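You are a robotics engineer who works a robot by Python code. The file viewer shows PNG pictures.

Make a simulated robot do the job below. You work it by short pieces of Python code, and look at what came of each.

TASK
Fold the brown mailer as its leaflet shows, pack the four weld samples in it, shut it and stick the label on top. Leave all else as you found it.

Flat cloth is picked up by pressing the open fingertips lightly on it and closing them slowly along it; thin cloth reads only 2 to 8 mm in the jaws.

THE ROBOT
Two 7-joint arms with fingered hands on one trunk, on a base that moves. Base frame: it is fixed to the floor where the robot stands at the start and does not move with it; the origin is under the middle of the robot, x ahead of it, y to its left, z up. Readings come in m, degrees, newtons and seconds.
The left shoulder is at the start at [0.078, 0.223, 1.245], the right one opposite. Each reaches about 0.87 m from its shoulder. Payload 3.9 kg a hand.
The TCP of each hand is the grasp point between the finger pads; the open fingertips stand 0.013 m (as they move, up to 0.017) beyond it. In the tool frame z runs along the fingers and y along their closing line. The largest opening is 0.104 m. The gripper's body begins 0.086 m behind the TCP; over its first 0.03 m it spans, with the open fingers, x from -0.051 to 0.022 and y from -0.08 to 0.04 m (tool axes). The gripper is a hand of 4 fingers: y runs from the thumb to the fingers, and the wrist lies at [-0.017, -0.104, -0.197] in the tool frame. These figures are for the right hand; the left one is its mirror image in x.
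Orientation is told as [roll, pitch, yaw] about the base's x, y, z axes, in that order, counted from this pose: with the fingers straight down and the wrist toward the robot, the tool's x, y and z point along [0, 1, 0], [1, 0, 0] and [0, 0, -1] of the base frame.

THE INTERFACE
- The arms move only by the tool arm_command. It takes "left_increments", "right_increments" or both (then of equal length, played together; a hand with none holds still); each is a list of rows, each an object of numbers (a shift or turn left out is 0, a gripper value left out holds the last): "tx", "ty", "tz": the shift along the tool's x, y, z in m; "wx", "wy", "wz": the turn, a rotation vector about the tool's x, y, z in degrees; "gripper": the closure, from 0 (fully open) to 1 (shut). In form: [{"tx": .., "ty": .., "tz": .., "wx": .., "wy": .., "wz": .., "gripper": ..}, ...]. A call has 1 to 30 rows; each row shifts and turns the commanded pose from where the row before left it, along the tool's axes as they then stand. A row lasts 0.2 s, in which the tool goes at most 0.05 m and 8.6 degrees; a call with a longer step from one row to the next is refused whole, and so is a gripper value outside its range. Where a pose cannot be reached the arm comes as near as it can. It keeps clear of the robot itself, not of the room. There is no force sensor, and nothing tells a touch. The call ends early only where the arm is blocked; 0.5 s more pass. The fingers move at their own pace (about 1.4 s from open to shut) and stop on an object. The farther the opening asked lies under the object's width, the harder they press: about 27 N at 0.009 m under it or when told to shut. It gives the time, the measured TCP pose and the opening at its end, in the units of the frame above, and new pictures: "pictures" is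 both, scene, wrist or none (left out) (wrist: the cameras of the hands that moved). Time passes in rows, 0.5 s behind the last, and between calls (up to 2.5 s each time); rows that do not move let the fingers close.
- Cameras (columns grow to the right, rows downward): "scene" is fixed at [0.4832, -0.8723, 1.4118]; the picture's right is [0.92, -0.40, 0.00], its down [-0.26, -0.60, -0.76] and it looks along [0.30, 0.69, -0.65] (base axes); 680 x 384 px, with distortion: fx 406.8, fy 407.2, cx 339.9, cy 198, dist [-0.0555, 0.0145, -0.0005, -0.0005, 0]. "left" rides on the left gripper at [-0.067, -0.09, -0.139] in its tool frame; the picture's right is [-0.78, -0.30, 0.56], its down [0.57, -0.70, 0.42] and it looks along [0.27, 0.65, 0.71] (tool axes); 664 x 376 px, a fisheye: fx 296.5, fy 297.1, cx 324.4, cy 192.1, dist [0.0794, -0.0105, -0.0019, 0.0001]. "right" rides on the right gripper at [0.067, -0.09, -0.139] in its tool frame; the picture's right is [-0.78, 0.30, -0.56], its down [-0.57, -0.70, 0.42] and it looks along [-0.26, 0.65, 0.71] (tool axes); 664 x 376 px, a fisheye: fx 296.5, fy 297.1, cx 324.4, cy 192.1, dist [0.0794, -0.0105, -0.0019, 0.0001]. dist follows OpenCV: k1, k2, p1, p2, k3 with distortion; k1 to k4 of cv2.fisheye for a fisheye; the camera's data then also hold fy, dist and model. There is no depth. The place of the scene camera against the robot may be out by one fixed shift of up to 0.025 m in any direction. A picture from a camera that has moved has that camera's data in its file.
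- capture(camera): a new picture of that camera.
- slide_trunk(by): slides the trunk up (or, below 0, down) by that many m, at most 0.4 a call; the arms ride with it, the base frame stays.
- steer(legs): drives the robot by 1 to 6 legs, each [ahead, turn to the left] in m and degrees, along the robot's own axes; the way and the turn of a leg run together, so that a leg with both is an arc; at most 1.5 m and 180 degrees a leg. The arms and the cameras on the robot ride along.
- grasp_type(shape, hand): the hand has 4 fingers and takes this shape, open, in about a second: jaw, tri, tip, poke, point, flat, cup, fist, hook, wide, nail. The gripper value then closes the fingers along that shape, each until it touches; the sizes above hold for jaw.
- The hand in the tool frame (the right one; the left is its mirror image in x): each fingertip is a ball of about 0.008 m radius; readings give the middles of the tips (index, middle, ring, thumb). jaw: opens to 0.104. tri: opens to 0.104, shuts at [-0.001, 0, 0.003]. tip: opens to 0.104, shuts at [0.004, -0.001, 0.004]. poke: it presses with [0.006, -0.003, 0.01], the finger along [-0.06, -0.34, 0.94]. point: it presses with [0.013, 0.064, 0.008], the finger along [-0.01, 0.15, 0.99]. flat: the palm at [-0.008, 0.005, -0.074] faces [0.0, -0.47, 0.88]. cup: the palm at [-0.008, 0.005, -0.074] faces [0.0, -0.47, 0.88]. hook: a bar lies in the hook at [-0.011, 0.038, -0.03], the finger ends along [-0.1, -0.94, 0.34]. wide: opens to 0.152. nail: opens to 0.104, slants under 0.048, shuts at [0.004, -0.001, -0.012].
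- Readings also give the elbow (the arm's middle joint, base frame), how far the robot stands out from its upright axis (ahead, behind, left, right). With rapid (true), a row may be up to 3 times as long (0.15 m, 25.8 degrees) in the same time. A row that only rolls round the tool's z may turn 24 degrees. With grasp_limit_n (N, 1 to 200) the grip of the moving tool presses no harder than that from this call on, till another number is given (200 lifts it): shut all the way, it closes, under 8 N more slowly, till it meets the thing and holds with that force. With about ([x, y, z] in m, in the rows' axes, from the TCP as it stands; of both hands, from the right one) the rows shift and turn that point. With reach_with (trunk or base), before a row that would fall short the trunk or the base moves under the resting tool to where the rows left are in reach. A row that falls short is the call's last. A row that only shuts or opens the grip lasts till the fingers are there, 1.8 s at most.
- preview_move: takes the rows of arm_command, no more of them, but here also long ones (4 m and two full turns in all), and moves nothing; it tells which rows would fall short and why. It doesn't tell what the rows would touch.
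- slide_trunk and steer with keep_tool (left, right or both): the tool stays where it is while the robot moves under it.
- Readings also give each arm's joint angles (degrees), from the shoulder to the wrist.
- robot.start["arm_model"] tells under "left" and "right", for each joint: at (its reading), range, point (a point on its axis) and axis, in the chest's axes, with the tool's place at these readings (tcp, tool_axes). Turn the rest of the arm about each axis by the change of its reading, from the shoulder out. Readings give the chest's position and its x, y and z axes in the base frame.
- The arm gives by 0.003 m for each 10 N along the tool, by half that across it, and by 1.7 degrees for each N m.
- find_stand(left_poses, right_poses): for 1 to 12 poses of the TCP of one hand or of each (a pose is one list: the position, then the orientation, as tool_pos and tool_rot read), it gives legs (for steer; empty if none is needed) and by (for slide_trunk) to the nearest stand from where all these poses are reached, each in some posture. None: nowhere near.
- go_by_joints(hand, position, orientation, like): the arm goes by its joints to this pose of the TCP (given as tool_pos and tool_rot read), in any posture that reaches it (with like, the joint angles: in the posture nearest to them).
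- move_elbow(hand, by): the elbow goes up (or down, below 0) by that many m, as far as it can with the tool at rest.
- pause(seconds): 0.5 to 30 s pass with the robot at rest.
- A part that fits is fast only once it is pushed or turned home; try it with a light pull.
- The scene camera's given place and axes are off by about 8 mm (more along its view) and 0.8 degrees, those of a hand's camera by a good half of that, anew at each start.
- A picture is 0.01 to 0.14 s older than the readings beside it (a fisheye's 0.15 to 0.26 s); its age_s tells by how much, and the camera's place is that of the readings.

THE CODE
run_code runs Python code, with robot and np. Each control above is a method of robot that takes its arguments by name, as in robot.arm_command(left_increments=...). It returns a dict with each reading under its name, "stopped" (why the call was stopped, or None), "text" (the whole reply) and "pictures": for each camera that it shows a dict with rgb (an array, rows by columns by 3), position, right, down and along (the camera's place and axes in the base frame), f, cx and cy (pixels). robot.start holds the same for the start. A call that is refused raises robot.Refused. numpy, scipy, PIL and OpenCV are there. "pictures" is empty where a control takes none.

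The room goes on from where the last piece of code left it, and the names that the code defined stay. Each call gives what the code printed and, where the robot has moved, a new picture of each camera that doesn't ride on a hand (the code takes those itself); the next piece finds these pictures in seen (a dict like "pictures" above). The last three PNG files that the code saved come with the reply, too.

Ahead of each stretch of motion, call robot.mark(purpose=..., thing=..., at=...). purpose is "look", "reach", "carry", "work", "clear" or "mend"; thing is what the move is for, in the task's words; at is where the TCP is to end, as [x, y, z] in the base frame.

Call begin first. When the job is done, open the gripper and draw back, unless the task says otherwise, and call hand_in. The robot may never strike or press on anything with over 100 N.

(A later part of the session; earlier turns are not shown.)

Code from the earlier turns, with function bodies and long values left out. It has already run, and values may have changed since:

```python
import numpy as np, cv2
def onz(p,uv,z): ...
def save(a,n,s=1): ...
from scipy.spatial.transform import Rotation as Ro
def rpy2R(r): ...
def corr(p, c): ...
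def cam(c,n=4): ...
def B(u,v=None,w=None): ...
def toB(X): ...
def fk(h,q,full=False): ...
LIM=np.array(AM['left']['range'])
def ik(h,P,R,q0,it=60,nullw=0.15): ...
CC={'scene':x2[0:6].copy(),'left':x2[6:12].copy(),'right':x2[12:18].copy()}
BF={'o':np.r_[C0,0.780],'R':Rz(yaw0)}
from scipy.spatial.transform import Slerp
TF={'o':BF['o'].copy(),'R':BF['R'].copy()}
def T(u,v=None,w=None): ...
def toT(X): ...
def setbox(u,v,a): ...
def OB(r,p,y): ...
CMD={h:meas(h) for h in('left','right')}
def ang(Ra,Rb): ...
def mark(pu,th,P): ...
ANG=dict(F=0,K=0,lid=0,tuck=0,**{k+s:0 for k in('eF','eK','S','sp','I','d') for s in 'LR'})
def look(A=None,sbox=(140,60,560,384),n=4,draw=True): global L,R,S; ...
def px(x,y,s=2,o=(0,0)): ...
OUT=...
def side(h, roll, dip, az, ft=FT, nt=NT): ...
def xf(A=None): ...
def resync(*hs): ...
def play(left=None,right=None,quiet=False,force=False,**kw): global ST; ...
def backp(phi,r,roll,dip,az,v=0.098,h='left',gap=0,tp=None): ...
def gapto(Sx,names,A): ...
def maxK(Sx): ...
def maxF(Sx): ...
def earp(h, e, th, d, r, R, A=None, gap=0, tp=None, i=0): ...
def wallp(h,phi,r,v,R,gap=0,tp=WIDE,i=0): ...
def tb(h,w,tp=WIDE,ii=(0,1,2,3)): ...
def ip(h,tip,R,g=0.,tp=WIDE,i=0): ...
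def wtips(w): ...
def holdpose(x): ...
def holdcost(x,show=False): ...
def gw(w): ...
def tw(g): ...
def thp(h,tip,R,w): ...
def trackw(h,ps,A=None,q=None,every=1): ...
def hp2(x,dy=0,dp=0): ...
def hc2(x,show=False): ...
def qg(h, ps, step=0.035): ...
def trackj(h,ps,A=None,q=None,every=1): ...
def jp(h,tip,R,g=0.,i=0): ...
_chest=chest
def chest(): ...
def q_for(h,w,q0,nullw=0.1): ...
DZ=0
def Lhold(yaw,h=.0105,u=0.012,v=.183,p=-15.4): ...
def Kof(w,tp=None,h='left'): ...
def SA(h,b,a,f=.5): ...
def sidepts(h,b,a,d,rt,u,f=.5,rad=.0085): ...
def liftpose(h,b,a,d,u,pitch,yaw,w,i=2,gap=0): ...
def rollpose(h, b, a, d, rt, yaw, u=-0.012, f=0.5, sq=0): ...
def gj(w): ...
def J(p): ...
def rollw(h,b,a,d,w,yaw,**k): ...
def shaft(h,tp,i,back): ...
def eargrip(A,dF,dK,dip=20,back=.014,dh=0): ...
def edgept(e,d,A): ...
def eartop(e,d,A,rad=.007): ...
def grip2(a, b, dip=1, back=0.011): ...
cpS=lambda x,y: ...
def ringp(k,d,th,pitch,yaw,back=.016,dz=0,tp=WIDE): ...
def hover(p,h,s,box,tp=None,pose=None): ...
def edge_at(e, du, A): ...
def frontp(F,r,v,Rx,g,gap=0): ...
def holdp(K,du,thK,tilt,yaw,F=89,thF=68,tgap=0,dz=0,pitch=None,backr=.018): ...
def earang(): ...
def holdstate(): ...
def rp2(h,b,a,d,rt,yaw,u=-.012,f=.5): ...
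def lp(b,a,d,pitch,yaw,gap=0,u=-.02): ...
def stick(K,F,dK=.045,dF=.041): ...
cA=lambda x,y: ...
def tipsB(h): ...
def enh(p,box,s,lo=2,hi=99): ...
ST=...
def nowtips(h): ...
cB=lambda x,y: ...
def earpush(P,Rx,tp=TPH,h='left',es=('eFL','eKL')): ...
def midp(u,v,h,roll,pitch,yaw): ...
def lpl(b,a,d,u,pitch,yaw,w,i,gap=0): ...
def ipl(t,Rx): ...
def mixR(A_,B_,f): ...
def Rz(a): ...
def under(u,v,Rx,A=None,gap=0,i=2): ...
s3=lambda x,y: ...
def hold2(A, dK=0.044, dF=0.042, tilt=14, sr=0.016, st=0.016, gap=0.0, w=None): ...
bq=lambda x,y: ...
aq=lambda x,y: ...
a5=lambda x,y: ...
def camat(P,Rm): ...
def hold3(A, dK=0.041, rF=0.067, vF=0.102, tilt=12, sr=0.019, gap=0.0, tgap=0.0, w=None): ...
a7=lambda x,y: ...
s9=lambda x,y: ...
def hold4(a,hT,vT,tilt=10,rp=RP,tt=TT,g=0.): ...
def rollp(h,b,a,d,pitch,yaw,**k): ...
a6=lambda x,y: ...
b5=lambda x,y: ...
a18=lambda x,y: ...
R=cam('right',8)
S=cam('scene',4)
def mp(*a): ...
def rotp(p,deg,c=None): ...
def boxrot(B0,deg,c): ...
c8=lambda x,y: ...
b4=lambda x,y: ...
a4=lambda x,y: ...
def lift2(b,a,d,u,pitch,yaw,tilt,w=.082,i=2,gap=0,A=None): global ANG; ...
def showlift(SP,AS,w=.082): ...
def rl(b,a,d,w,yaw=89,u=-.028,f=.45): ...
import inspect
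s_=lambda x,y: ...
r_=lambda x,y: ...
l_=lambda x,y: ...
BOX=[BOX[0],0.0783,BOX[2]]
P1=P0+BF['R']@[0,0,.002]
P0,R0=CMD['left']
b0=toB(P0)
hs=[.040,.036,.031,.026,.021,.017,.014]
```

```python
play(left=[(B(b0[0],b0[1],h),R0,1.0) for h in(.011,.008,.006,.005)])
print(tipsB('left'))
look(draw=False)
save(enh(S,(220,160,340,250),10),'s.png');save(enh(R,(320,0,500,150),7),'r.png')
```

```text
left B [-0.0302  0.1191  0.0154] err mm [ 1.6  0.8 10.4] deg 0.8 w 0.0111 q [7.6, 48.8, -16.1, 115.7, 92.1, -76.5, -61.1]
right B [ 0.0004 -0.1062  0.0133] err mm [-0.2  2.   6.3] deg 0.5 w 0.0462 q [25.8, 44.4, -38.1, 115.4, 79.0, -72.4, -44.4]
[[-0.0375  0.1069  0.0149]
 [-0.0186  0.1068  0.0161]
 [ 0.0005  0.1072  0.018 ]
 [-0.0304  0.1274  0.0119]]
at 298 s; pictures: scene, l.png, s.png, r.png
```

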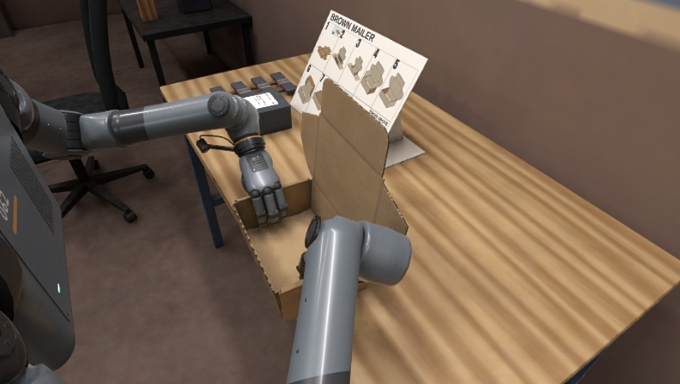

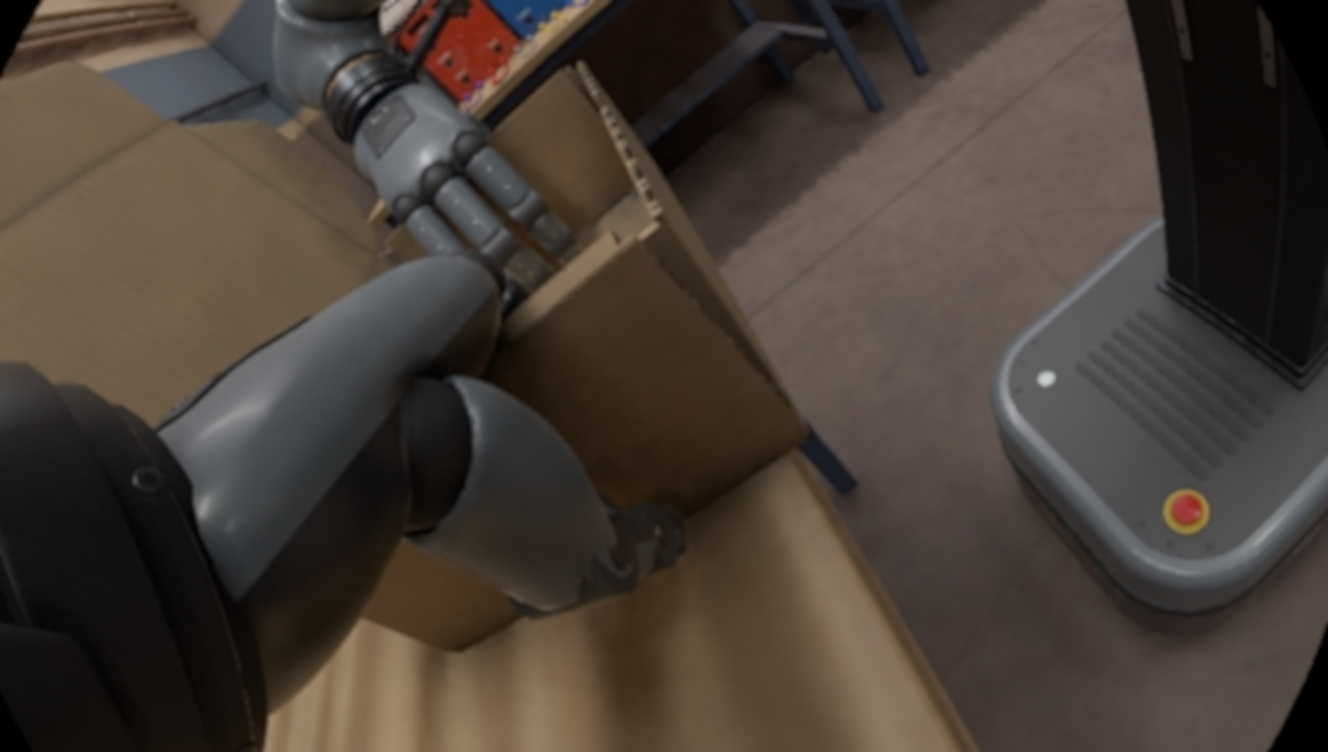

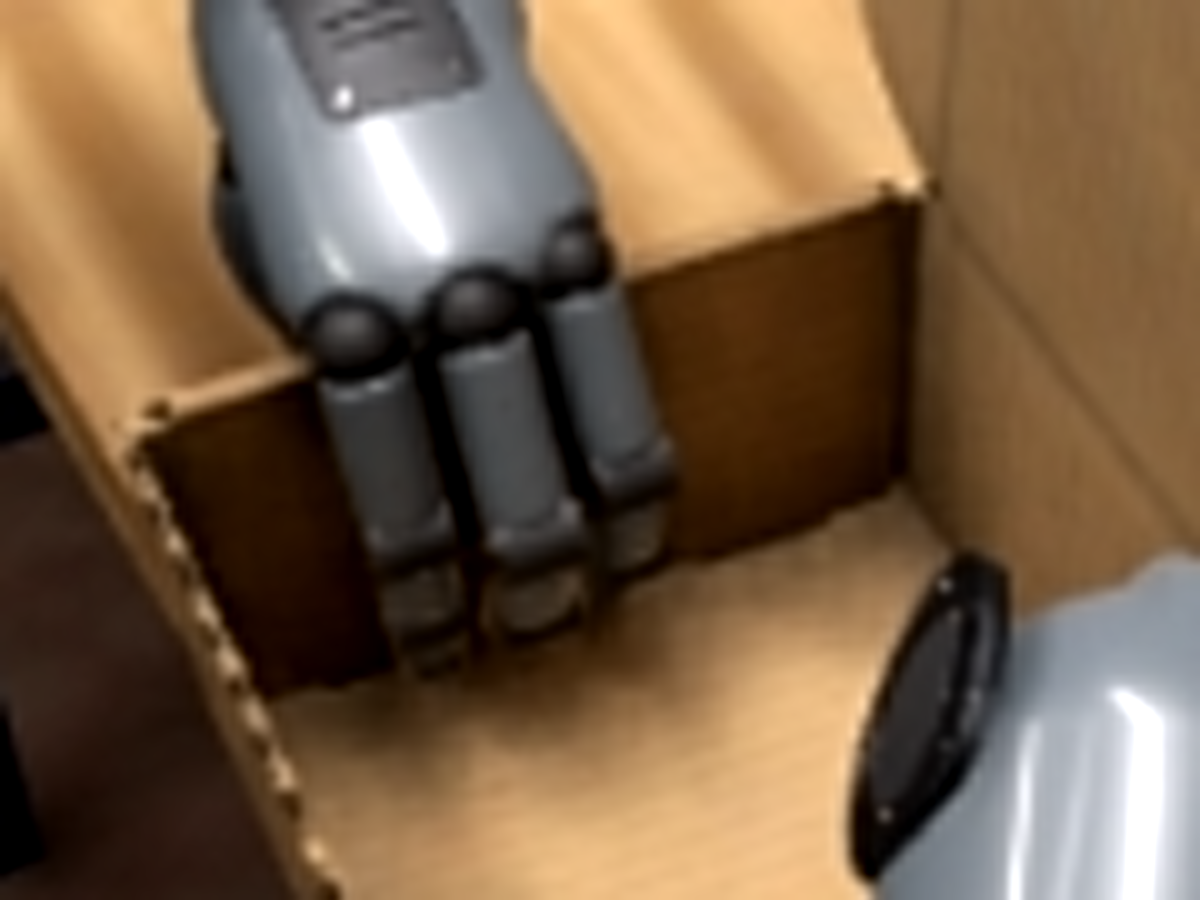

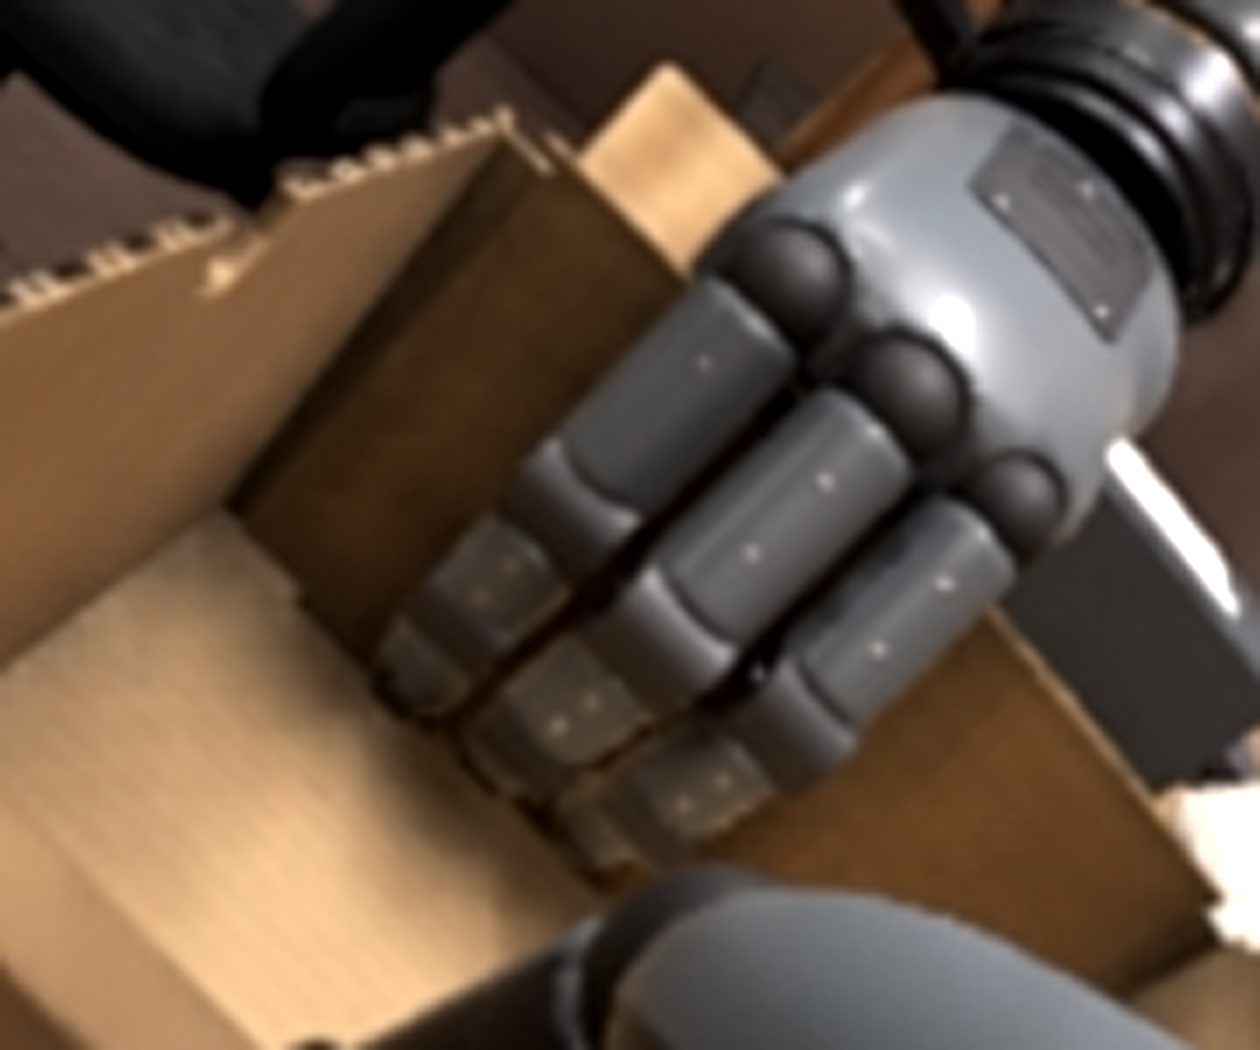

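```python
mark('clear','left inner wall of the mailer',B(b0[0],b0[1],.019))
play(left=[(B(b0[0],b0[1],.009),R0,gw(.012)),(B(b0[0],b0[1],.013),R0,gw(.024)),(B(b0[0],b0[1],.017),R0,gw(.036)),(B(b0[0],b0[1],.019),R0,gw(.046))])
print(tipsB('left'))
look(draw=False)
save(enh(S,(220,160,340,250),10),'s.png');save(enh(R,(320,0,500,150),7),'r.png')
```

```text
left B [-0.0326  0.117   0.021 ] err mm [-0.7 -1.2  2. ] deg 0.2 w 0.0413 q [7.6, 49.2, -15.6, 116.6, 92.8, -77.0, -60.0]
right B [ 0.0005 -0.106   0.013 ] err mm [-0.1  2.2  6. ] deg 0.3 w 0.0452 q [26.0, 44.3, -38.2, 115.4, 79.1, -72.6, -44.4]
[[-0.0411  0.0877  0.0237]
 [-0.0207  0.0878  0.0241]
 [ 0.0006  0.0899  0.0271]
 [-0.0344  0.1462  0.0124]]
at 300 s; pictures: scene, l.png, s.png, r.png
```

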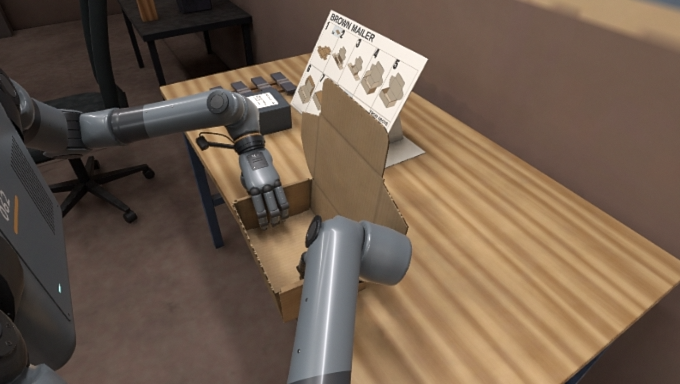

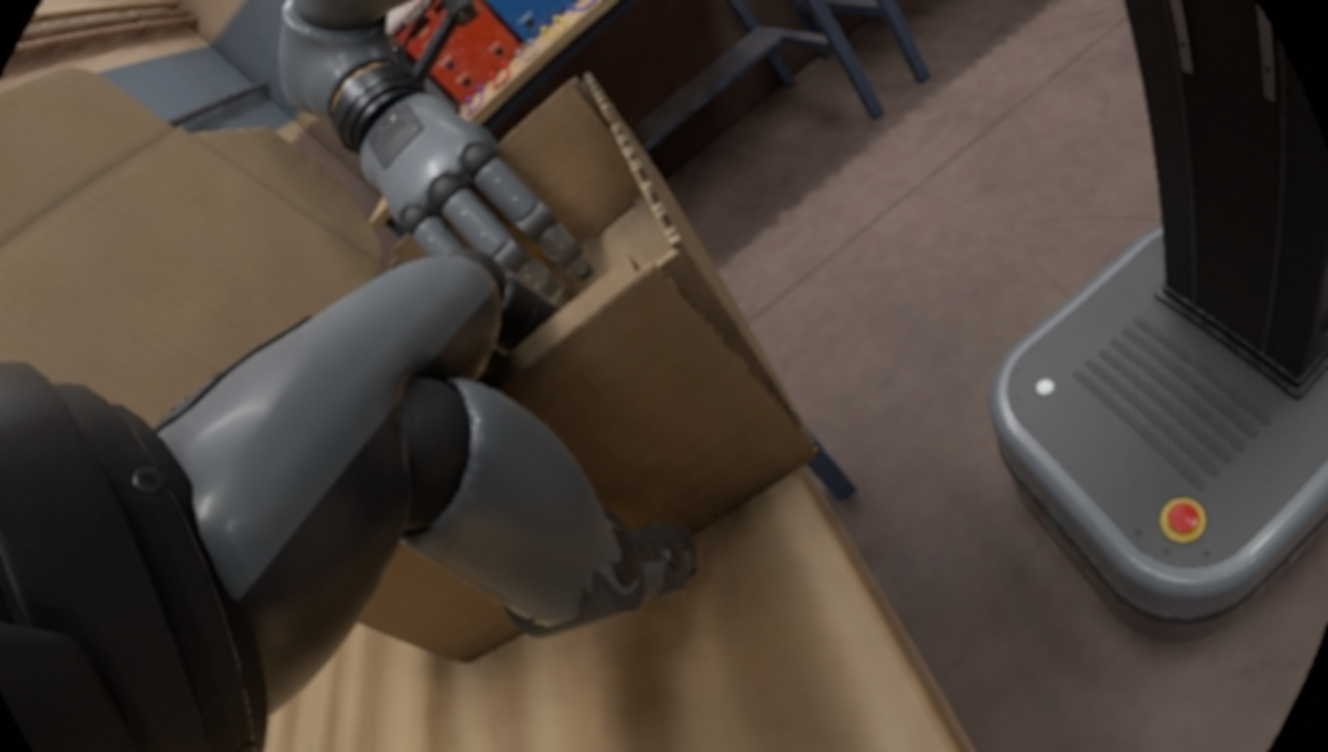

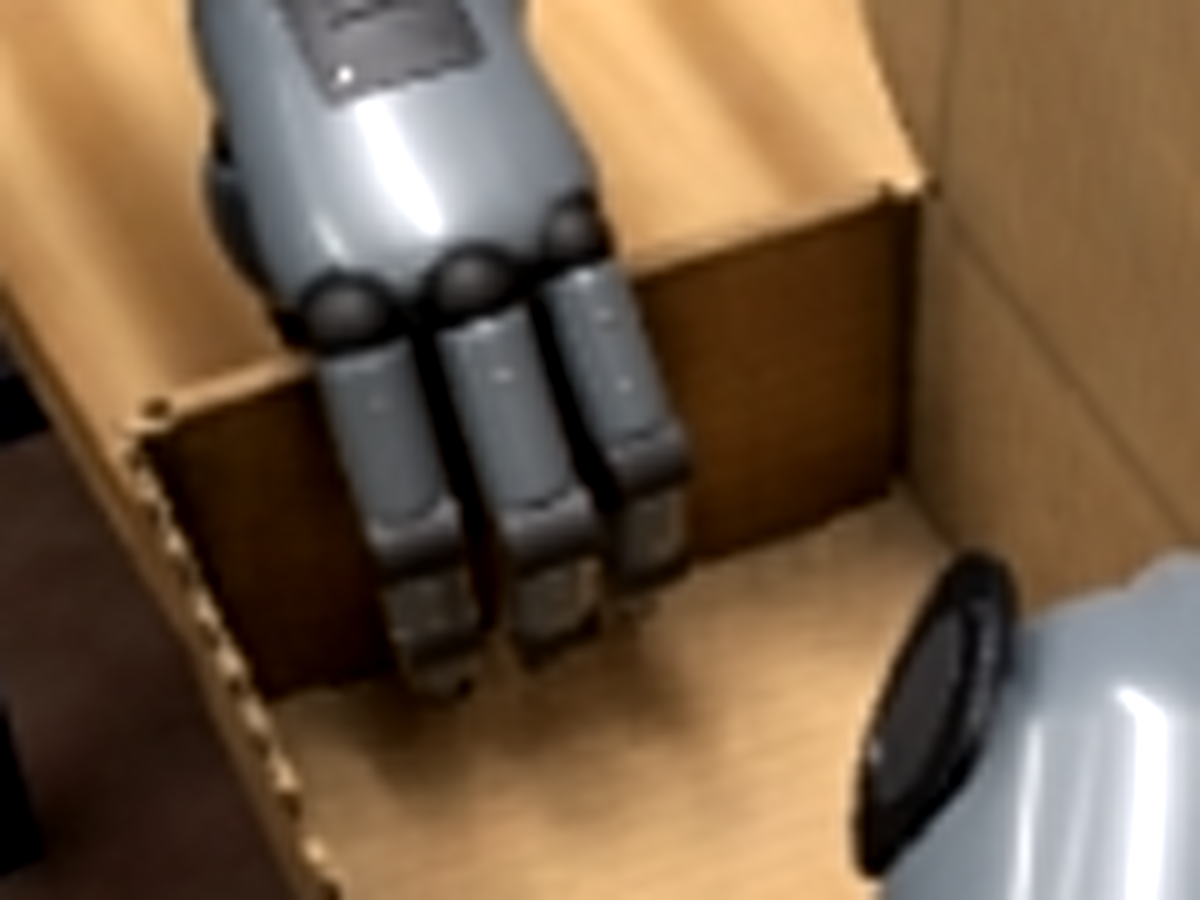

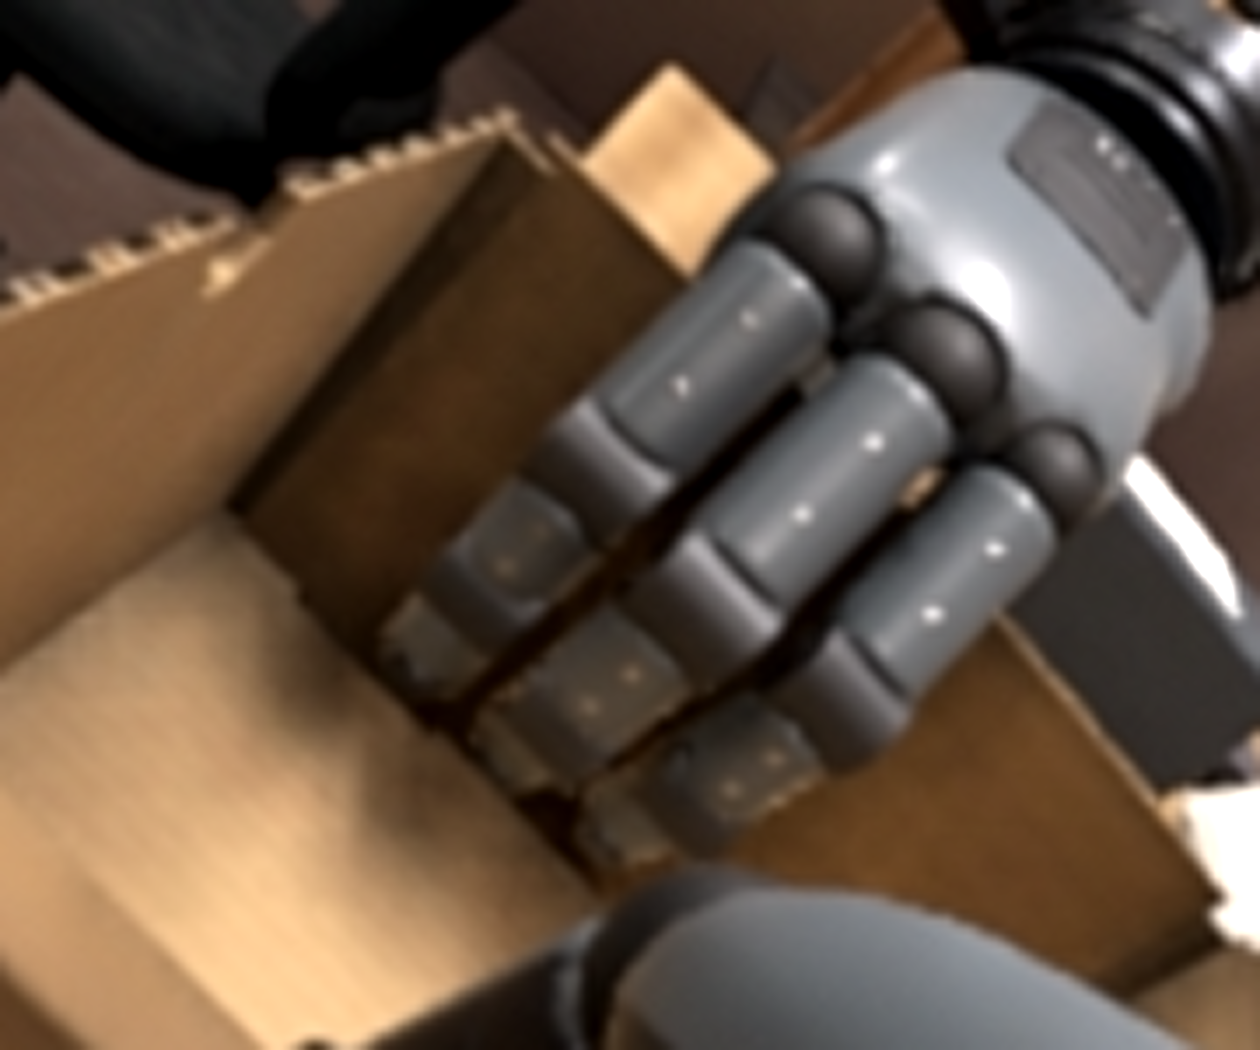

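```python
ANG.update(SL=91,spL=89,IL=90,SR=91,spR=89,IR=90,eFL=90,eKL=90,eFR=90,eKR=90,K=86.5,F=85.5)
S=cam('scene',16)
save(enh(S,(195,60,315,140),11),'s.png')
S0=corr(robot.start['pictures']['scene'],CC['scene'])
save(enh(S0,(195,60,315,140),11),'s0.png')
print({k:np.round(OUT[k],4).tolist() for k in['lid','tuck','dL','K']})
```

```text
{'lid': [[0.162, -0.112], [0.162, 0.112], [0.316, 0.112], [0.316, -0.112]], 'tuck': [[0.316, -0.108], [0.316, 0.108], [0.378, 0.107], [0.392, 0.092], [0.392, -0.092], [0.378, -0.107]], 'dL': [[0.163, 0.112], [0.17, 0.137], [0.19, 0.161], [0.228, 0.186], [0.282, 0.186], [0.308, 0.112]], 'K': [[0.0805, -0.12], [0.0805, 0.12], [0.162, 0.12], [0.162, -0.12]]}
at 300 s; pictures: s.png, s0.png
```

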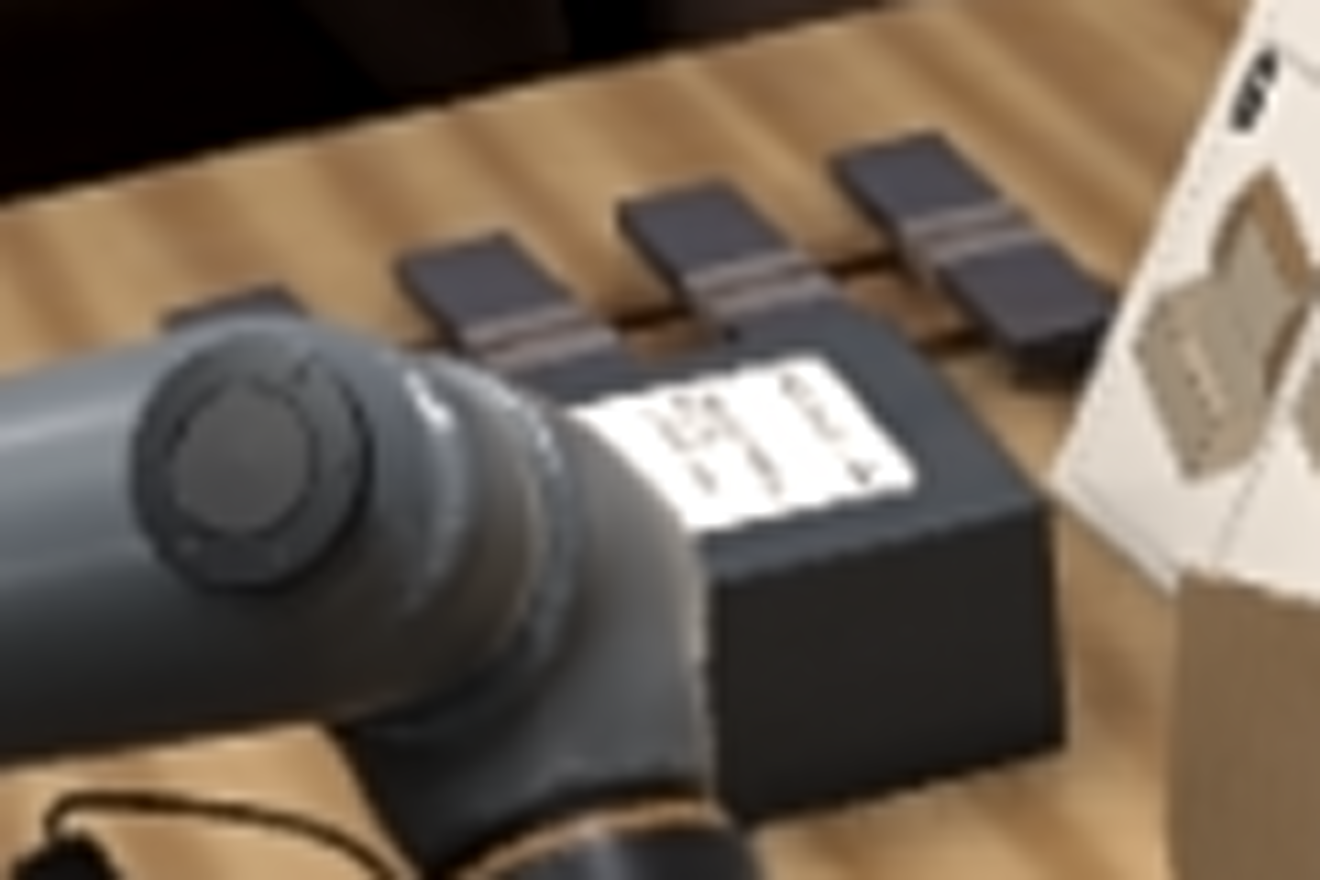

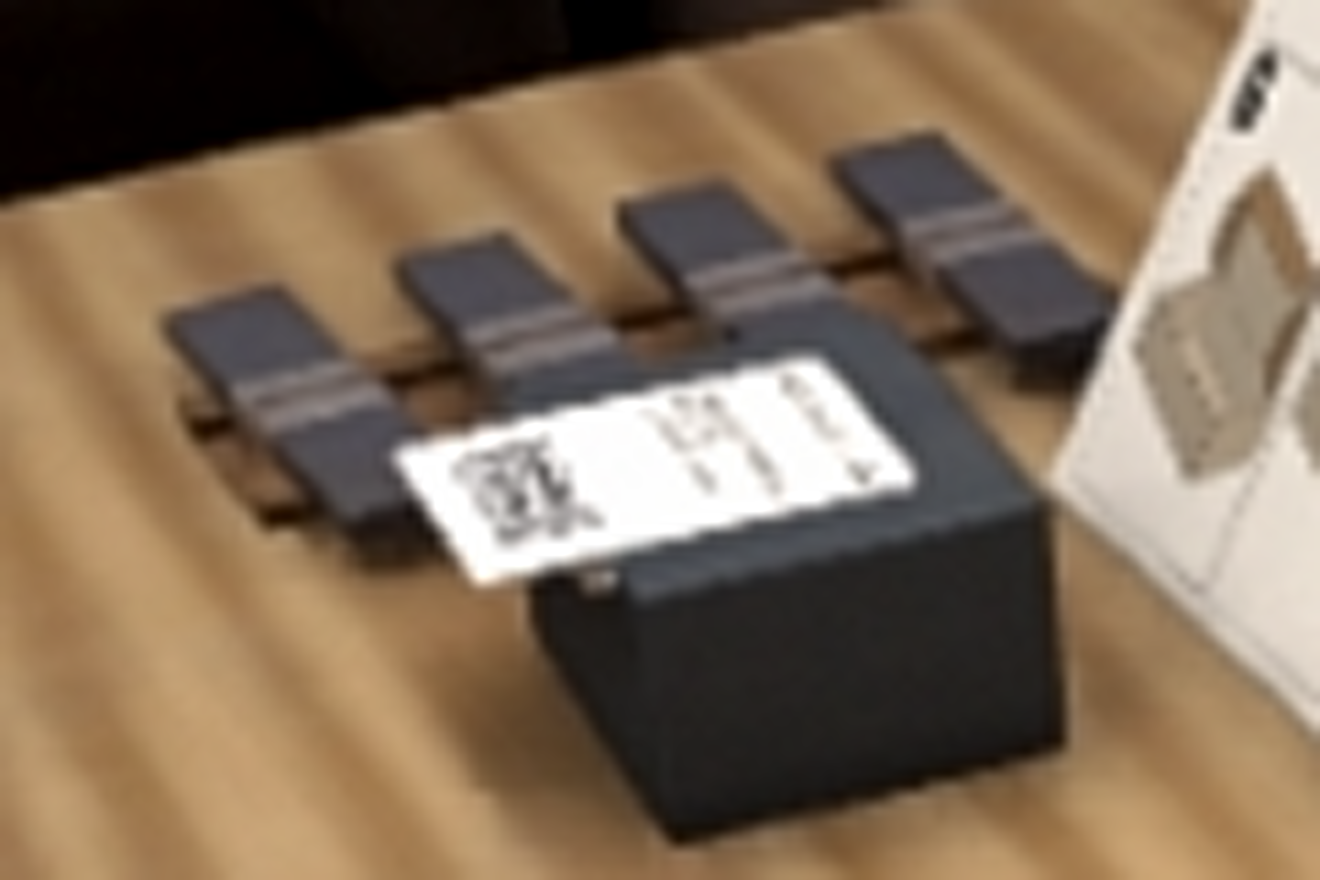

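```python
z_=lambda x,y:px(x,y,11,(195,60))
for hh in(.016,.022,.028):
    print('h',hh)
    for nm,pts in(('1',[(162,315),(282,285),(338,525)]),('2',[(395,258),(510,230)]),('3',[(617,207),(728,178)]),('4',[(828,157),(938,128),(1008,345),(1118,310)])):
        print(nm,[np.round(toT(onz(S0,z_(*p),.78+hh))[0][:2],4).tolist() for p in pts])
print('rails',[np.round(toT(onz(S0,z_(*p),.78+.006))[0][:2],4).tolist() for p in[(190,425),(880,258),(262,512),(975,335)]])
print('disp base',[np.round(toT(onz(S0,z_(*p),.78))[0][:2],4).tolist() for p in[(675,845),(1068,748),(530,625)]])
for hh in(.07,.075,.08,.085):
    print(hh,'top',[np.round(toT(onz(S0,z_(*p),.78+hh))[0][:2],4).tolist() for p in[(632,603),(1045,497),(860,305)]],'label',[np.round(toT(onz(S0,z_(*p),.78+hh))[0][:2],4).tolist() for p in[(392,450),(478,585),(918,485),(818,355)]])
print(toT(S0['position']))
```

```text
h 0.016
1 [[-0.0477, 0.8517], [-0.0105, 0.8518], [-0.0481, 0.701]]
2 [[0.0249, 0.8512], [0.0618, 0.851]]
3 [[0.096, 0.8488], [0.1337, 0.85]]
4 [[0.1668, 0.8477], [0.2058, 0.8492], [0.1566, 0.701], [0.1946, 0.7044]]
h 0.022
1 [[-0.0507, 0.839], [-0.0139, 0.8392], [-0.0511, 0.6899]]
2 [[0.0211, 0.8385], [0.0577, 0.8383]]
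3 [[0.0915, 0.8361], [0.1288, 0.8374]]
4 [[0.1616, 0.8351], [0.2002, 0.8366], [0.1516, 0.6899], [0.1891, 0.6932]]
h 0.028
1 [[-0.0537, 0.8264], [-0.0173, 0.8265], [-0.0541, 0.6787]]
2 [[0.0174, 0.8259], [0.0536, 0.8257]]
3 [[0.0871, 0.8235], [0.124, 0.8247]]
4 [[0.1564, 0.8224], [0.1947, 0.8239], [0.1465, 0.6787], [0.1837, 0.682]]
rails [[-0.0587, 0.7995], [0.158, 0.7931], [-0.0586, 0.7382], [0.1596, 0.7307]]
disp base [[-0.0259, 0.5262], [0.08, 0.5155], [-0.0152, 0.6494]]
0.07 top [[-0.0281, 0.5255], [0.0813, 0.5204], [0.0877, 0.6431]] label [[-0.0496, 0.6312], [-0.0566, 0.5536], [0.0569, 0.5429], [0.0656, 0.622]]
0.075 top [[-0.0311, 0.5169], [0.0774, 0.5119], [0.0837, 0.6334]] label [[-0.0523, 0.6216], [-0.0593, 0.5448], [0.0531, 0.5342], [0.0618, 0.6125]]
0.08 top [[-0.034, 0.5083], [0.0734, 0.5033], [0.0797, 0.6237]] label [[-0.055, 0.6121], [-0.062, 0.5359], [0.0494, 0.5254], [0.058, 0.603]]
0.085 top [[-0.0369, 0.4997], [0.0695, 0.4948], [0.0757, 0.614]] label [[-0.0578, 0.6025], [-0.0647, 0.5271], [0.0457, 0.5167], [0.0542, 0.5936]]
[-0.3481 -0.4095  0.6139]
at 300 s; pictures: none, as the robot has not moved
```

```python
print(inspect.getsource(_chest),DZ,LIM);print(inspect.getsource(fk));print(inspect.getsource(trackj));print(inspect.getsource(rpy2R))
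am=robot.start['arm_model']['left'];print(am)
print(robot.start['text'])
q=np.array(ST['left_joint angles']);p,r,pts,axs=fk('left',q,True);print(pts)
```

```text
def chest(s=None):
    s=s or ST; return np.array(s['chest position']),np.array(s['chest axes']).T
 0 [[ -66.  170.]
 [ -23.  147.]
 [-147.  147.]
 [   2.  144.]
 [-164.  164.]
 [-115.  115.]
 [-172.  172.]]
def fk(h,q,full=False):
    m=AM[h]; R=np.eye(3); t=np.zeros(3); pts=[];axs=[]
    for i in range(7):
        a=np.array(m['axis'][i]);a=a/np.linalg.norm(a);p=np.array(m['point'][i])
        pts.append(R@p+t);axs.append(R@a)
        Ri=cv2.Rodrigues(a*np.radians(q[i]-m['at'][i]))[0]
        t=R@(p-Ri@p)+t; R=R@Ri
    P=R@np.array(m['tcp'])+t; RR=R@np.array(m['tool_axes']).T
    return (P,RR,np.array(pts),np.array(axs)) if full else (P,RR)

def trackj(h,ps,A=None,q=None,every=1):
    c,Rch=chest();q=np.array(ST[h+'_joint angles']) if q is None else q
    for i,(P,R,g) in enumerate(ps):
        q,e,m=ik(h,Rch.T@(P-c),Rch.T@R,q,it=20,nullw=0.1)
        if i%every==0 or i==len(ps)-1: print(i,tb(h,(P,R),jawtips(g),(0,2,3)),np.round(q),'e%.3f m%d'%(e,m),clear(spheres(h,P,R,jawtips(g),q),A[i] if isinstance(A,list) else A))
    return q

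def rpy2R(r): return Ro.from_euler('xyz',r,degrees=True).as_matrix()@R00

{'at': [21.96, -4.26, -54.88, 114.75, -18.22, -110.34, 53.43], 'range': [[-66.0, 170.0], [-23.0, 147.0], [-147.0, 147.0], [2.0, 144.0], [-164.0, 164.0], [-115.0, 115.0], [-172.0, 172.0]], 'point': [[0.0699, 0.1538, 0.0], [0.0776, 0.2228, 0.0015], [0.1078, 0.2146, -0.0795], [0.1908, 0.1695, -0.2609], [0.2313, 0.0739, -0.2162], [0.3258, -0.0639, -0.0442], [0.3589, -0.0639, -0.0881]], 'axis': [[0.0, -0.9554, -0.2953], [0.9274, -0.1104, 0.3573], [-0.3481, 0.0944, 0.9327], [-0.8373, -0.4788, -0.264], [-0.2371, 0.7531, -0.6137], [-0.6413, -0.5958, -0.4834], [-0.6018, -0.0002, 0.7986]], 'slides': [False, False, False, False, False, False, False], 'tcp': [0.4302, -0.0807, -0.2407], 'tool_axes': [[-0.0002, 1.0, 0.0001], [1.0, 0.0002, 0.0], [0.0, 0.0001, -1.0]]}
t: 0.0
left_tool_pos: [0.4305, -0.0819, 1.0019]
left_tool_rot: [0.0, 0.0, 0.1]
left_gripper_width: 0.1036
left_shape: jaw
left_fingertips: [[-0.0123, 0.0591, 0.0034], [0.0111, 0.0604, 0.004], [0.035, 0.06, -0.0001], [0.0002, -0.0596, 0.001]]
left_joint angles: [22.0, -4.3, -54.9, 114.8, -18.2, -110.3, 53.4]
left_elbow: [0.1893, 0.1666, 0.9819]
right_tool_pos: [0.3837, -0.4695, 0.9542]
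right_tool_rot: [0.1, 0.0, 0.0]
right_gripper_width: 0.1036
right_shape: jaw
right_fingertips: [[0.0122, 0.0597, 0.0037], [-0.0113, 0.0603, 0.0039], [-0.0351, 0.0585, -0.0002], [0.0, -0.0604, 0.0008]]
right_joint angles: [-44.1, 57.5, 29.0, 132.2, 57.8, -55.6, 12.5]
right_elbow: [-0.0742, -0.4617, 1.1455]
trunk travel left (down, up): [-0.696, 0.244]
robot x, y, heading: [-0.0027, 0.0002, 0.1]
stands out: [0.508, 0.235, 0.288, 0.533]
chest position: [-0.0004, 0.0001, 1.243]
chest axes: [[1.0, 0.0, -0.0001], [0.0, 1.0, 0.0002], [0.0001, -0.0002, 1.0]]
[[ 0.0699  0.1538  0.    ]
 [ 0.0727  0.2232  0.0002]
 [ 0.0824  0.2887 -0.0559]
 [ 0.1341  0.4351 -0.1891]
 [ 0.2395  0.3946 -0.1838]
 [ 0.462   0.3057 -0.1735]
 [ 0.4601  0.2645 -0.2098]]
at 300 s; pictures: none, as the robot has not moved
```

```python
def HS(h,yaw,dip,roll=0):
    s=1 if h=='left' else -1;return OB(-s*(90-dip),0,s*yaw)@Ro.from_euler('z',s*roll,degrees=True).as_matrix()
def OT(r,p,y): return TF['R']@rpy2R([r,p,y])
def stand(u,v,a,z): c=T(u,v,0);c[2]=z;return c,TF['R']@Rz(a)
def chain(h,poses,st,q=None,show=True,names=None):
    c,Rch=st;q=np.array(ST[h+'_joint angles']) if q is None else np.array(q);worst=99
    p,r=fk(h,q);P0,R0=c+Rch@p,Rch@r
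    for i,(P,Rm) in enumerate([x[:2] for x in poses]):
        n=int(max(np.linalg.norm(P-P0)/.03,ang(R0,Rm)/8,1))+1;sl=Slerp([0,1],Ro.from_matrix([R0,Rm]));mm=99;ee=0
        for k in np.linspace(0,1,n+1)[1:]:
            q,e,m=ik(h,Rch.T@(P0+(P-P0)*k-c),Rch.T@sl(k).as_matrix(),q,it=14,nullw=0.1);mm=min(mm,m);ee=max(ee,e)
        P0,R0=P,Rm;worst=min(worst,mm if ee<.003 else -1)
        if show:
            el=toT(c+Rch@fk(h,q,True)[2][3]);print(' ',names[i] if names else i,np.round(q).astype(int).tolist(),'e%.3f m%d'%(ee,mm),'elbow T',np.round(el,2))
    return q,worst
keep=list(BOX)
for (bx,st_) in (([-.085,.16,-5.7],(-.55,.27,-6,1.145)),([-.085,.16,-5.7],(-.53,.27,-10,1.12))):
    setbox(*bx);st=stand(*st_);print('stand',st_)
    Lp=[(T(-.032,.765,.15),OT(0,-5,0)),(T(-.032,.765,.018),OT(0,0,0)),(T(.18,.765,.018),OT(0,0,0)),(T(.18,.765,.018),OT(0,-10,0)),(T(0,.75,.13),OT(0,-5,0)),(B(.0,0,.14),OB(0,-5,0)),(B(.03,0,.012),OB(0,-10,0)),(B(-.03,0,.012),OB(0,0,0)),(B(-.03,0,.16),OB(0,0,0)),
        (B(.11,.15,.17),HS('left',25,15)),(B(.06,.15,.17),HS('left',-20,15)),(B(.0,.11,.15),HS('left',0,20)),(B(-.03,.03,.10),HS('left',20,40)),(T(-.12,.58,.12),OT(0,-55,0)),(T(-.05,.58,.075),OT(0,-60,0)),(B(-.07,0,.14),OB(0,-60,0)),(B(-.07,0,.095),OB(0,-60,0))]
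    chain('left',Lp,st)
    Rp=[(B(-.1,-.2,.2),OB(30,0,40)),(B(.06,-.09,.31),HS('right',10,25)),(B(0,-.09,.24),HS('right',10,25)),(B(.07,-.16,.17),HS('right',-20,15)),(B(0,-.11,.15),HS('right',0,20)),(B(-.09,-.02,.12),HS('right',50,10)),(B(0,0,.1),OB(0,-10,30))]
    chain('right',Rp,st)
setbox(*keep)
```

```text
stand (-0.55, 0.27, -6, 1.145)
  0 [-23, 60, 31, 116, 62, -65, 10] e0.000 m19 elbow T [-0.49  0.75  0.24]
  1 [-19, 54, 15, 106, 53, -57, 6] e0.000 m29 elbow T [-0.48  0.73  0.21]
  2 [37, 50, -14, 49, 56, -53, -8] e0.000 m42 elbow T [-0.25  0.66  0.24]
  3 [26, 51, -9, 61, 54, -43, -5] e0.000 m53 elbow T [-0.29  0.68  0.22]
  4 [-17, 63, 22, 112, 59, -61, 13] e0.000 m31 elbow T [-0.47  0.75  0.24]
  5 [50, 24, -65, 122, 15, -106, 84] e0.000 m1 elbow T [-0.21  0.52  0.21]
  6 [45, 26, -78, 107, 0, -87, 91] e0.000 m13 elbow T [-0.23  0.53  0.18]
  7 [41, 25, -76, 115, 8, -94, 89] e0.000 m20 elbow T [-0.24  0.54  0.17]
  8 [56, 26, -65, 127, 27, -111, 90] e0.000 m4 elbow T [-0.19  0.52  0.23]
  9 [2, 36, -27, 122, 5, -28, 109] e0.000 m8 elbow T [-0.4   0.64  0.12]
  10 [64, 78, -97, 106, 29, 35, 121] e0.000 m22 elbow T [-0.26  0.71  0.37]
  11 [0, 58, -32, 135, 41, -19, 83] e0.000 m9 elbow T [-0.41  0.72  0.2 ]
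  12 [-7, 19, -49, 132, -19, -59, 92] e0.000 m7 elbow T [-0.47  0.56  0.08]
  13 [-47, -8, 12, 129, -65, 22, 73] e0.000 m1 elbow T [-0.65  0.45  0.14]
  14 [-31, -9, 13, 113, -53, 23, 54] e0.000 m13 elbow T [-0.58  0.45  0.1 ]
  15 [-64, -18, -68, 124, 20, 20, -74] e0.018 m1 elbow T [-0.68  0.35  0.22]
  16 [-52, -13, -60, 120, 36, 26, -80] e0.000 m7 elbow T [-0.66  0.39  0.17]
  0 [-19, 71, 29, 132, 116, -75, -1] e0.000 m11 elbow T [-0.57 -0.23  0.29]
  1 [4, 77, -2, 137, 69, -31, 89] e0.000 m7 elbow T [-0.49 -0.24  0.3 ]
  2 [-18, 72, 3, 143, 57, -26, 86] e0.033 m1 elbow T [-0.56 -0.23  0.28]
  3 [14, 50, 0, 93, 122, -70, 12] e0.000 m6 elbow T [-0.43 -0.18  0.19]
  4 [-16, 53, 2, 130, 96, -37, 34] e0.000 m13 elbow T [-0.57 -0.19  0.19]
  5 [-65, -11, -46, 137, -18, 0, 67] e0.031 m1 elbow T [-0.72  0.18  0.21]
  6 [24, 56, -50, 138, 20, -64, 48] e0.000 m2 elbow T [-0.41 -0.19  0.21]
stand (-0.53, 0.27, -10, 1.12)
  0 [-28, 53, 43, 121, 63, -73, 6] e0.000 m15 elbow T [-0.47  0.73  0.2 ]
  1 [-25, 46, 29, 113, 53, -65, 1] e0.000 m24 elbow T [-0.48  0.7   0.16]
  2 [23, 54, -1, 65, 53, -59, -4] e0.000 m35 elbow T [-0.26  0.68  0.2 ]
  3 [14, 52, 5, 73, 52, -49, -3] e0.000 m60 elbow T [-0.29  0.69  0.18]
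  4 [-23, 55, 36, 118, 59, -70, 9] e0.000 m26 elbow T [-0.45  0.73  0.2 ]
  5 [39, 17, -57, 126, 3, -114, 73] e0.078 m1 elbow T [-0.21  0.48  0.13]
  6 [30, 22, -66, 113, -11, -93, 79] e0.000 m4 elbow T [-0.25  0.52  0.11]
  7 [25, 19, -65, 119, -6, -102, 76] e0.000 m13 elbow T [-0.27  0.51  0.09]
  8 [36, 7, -52, 127, -1, -114, 65] e0.090 m1 elbow T [-0.24  0.44  0.11]
  9 [-8, 12, -13, 133, 18, -44, 75] e0.032 m1 elbow T [-0.43  0.53  0.05]
  10 [5, 44, -1, 118, 104, -56, 30] e0.000 m10 elbow T [-0.34  0.66  0.13]
  11 [-15, 43, -14, 143, 50, -36, 66] e0.009 m1 elbow T [-0.44  0.67  0.12]
  12 [-16, 14, -48, 139, -24, -63, 86] e0.032 m1 elbow T [-0.48  0.54  0.06]
  13 [-55, -12, 16, 136, -64, 26, 75] e0.097 m1 elbow T [-0.64  0.43  0.15]
  14 [-38, -11, 16, 121, -54, 24, 58] e0.000 m11 elbow T [-0.58  0.45  0.09]
  15 [-62, -11, -70, 133, 38, 24, -92] e0.062 m1 elbow T [-0.67  0.4   0.18]
  16 [-50, -5, -63, 129, 51, 33, -94] e0.000 m10 elbow T [-0.64  0.44  0.14]
  0 [-13, 73, 28, 134, 119, -77, 2] e0.000 m10 elbow T [-0.56 -0.24  0.27]
  1 [13, 82, -7, 138, 72, -31, 92] e0.000 m5 elbow T [-0.49 -0.25  0.3 ]
  2 [-14, 79, 2, 143, 58, -23, 92] e0.065 m1 elbow T [-0.56 -0.24  0.28]
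  3 [17, 50, -3, 97, 122, -69, 15] e0.000 m3 elbow T [-0.43 -0.19  0.17]
  4 [-12, 56, 0, 134, 96, -36, 38] e0.000 m10 elbow T [-0.56 -0.19  0.18]
  5 [-65, -7, -50, 139, -34, 0, 80] e0.070 m1 elbow T [-0.72  0.18  0.19]
  6 [32, 57, -54, 141, 24, -66, 51] e0.036 m1 elbow T [-0.39 -0.2   0.21]
at 300 s; pictures: none, as the robot has not moved
```

```python
import itertools,time
keep=list(BOX);t0=time.time();res=[]
for bv,su,sv,sa,sz in itertools.product((.12,.17),(-.56,-.59),(.22,.27),(0,-8),(1.145,1.22)):
    setbox(-.08,bv,-5.7);st=stand(su,sv,sa,sz)
    Lp=[(T(-.032,.765,.018),OT(0,0,0)),(T(.18,.765,.018),OT(0,-6,0)),(T(0,.75,.13),OT(0,-8,0)),(B(.0,0,.13),OB(0,-10,0)),(B(.03,0,.012),OB(0,-10,0)),(B(-.03,0,.012),OB(0,0,0)),(B(-.03,0,.12),OB(0,-3,0))]
    q1,_=chain('left',Lp[:2],st,show=False);q,m=chain('left',Lp[2:],st,q=q1,show=False)
    c,Rch=st;e=ik('left',Rch.T@(Lp[1][0]-c),Rch.T@Lp[1][1],q1)[1]
    res.append((bv,su,sv,sa,sz,round(q1[3]),round(e,3),round(m)))
for r in res: print(r)
setbox(*keep);print(time.time()-t0)
```

```text
(0.12, -0.56, 0.22, 0, 1.145, 14, np.float64(0.016), -1)
(0.12, -0.56, 0.22, 0, 1.22, 34, np.float64(0.071), 13)
(0.12, -0.56, 0.22, -8, 1.145, 35, np.float64(0.0), 2)
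(0.12, -0.56, 0.22, -8, 1.22, 27, np.float64(0.038), 9)
(0.12, -0.56, 0.27, 0, 1.145, 43, np.float64(0.0), 8)
(0.12, -0.56, 0.27, 0, 1.22, 14, np.float64(0.017), -1)
(0.12, -0.56, 0.27, -8, 1.145, 55, np.float64(0.0), 3)
(0.12, -0.56, 0.27, -8, 1.22, 36, np.float64(0.0), 12)
(0.12, -0.59, 0.22, 0, 1.145, 35, np.float64(0.063), 11)
(0.12, -0.59, 0.22, 0, 1.22, 27, np.float64(0.11), 19)
(0.12, -0.59, 0.22, -8, 1.145, 29, np.float64(0.034), -1)
(0.12, -0.59, 0.22, -8, 1.22, 37, np.float64(0.081), 13)
(0.12, -0.59, 0.27, 0, 1.145, 15, np.float64(0.018), -1)
(0.12, -0.59, 0.27, 0, 1.22, 34, np.float64(0.074), 19)
(0.12, -0.59, 0.27, -8, 1.145, 37, np.float64(0.0), 8)
(0.12, -0.59, 0.27, -8, 1.22, 31, np.float64(0.039), 14)
(0.17, -0.56, 0.22, 0, 1.145, 14, np.float64(0.016), -1)
(0.17, -0.56, 0.22, 0, 1.22, 34, np.float64(0.071), 13)
(0.17, -0.56, 0.22, -8, 1.145, 35, np.float64(0.0), 1)
(0.17, -0.56, 0.22, -8, 1.22, 27, np.float64(0.038), 8)
(0.17, -0.56, 0.27, 0, 1.145, 43, np.float64(0.0), 8)
(0.17, -0.56, 0.27, 0, 1.22, 14, np.float64(0.017), -1)
(0.17, -0.56, 0.27, -8, 1.145, 55, np.float64(0.0), 3)
(0.17, -0.56, 0.27, -8, 1.22, 36, np.float64(0.0), 11)
(0.17, -0.59, 0.22, 0, 1.145, 35, np.float64(0.063), 10)
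(0.17, -0.59, 0.22, 0, 1.22, 27, np.float64(0.11), 18)
(0.17, -0.59, 0.22, -8, 1.145, 29, np.float64(0.034), -1)
(0.17, -0.59, 0.22, -8, 1.22, 37, np.float64(0.081), 13)
(0.17, -0.59, 0.27, 0, 1.145, 15, np.float64(0.018), -1)
(0.17, -0.59, 0.27, 0, 1.22, 34, np.float64(0.074), 19)
(0.17, -0.59, 0.27, -8, 1.145, 37, np.float64(0.0), 8)
(0.17, -0.59, 0.27, -8, 1.22, 31, np.float64(0.039), 14)
15.484071254730225
at 300 s; pictures: none, as the robot has not moved
```

```python
save(enh(S0,(0,0,240,260),4,lo=1,hi=90),'s0.png');save(enh(S,(0,0,240,260),4,lo=1,hi=90),'s.png')
for nm,p in dict(w1=(130,216),w2=(148,173),w3=(65,212),leg=(217,247)).items(): print(nm,toT(onz(S,p,0.02))[0])
print(toT(np.array([*ST['robot x, y, heading'][:2],0.78])),ST['robot x, y, heading'][2]-9.44)
```

```text
w1 [-0.4454  1.3456 -0.76  ]
w2 [-0.2889  1.6559 -0.76  ]
w3 [-0.7226  1.5497 -0.76  ]
leg [-0.1473  0.9238 -0.76  ]
[-0.5933  0.047   0.    ] -1.8399999999999999
at 300 s; pictures: s0.png, s.png
```

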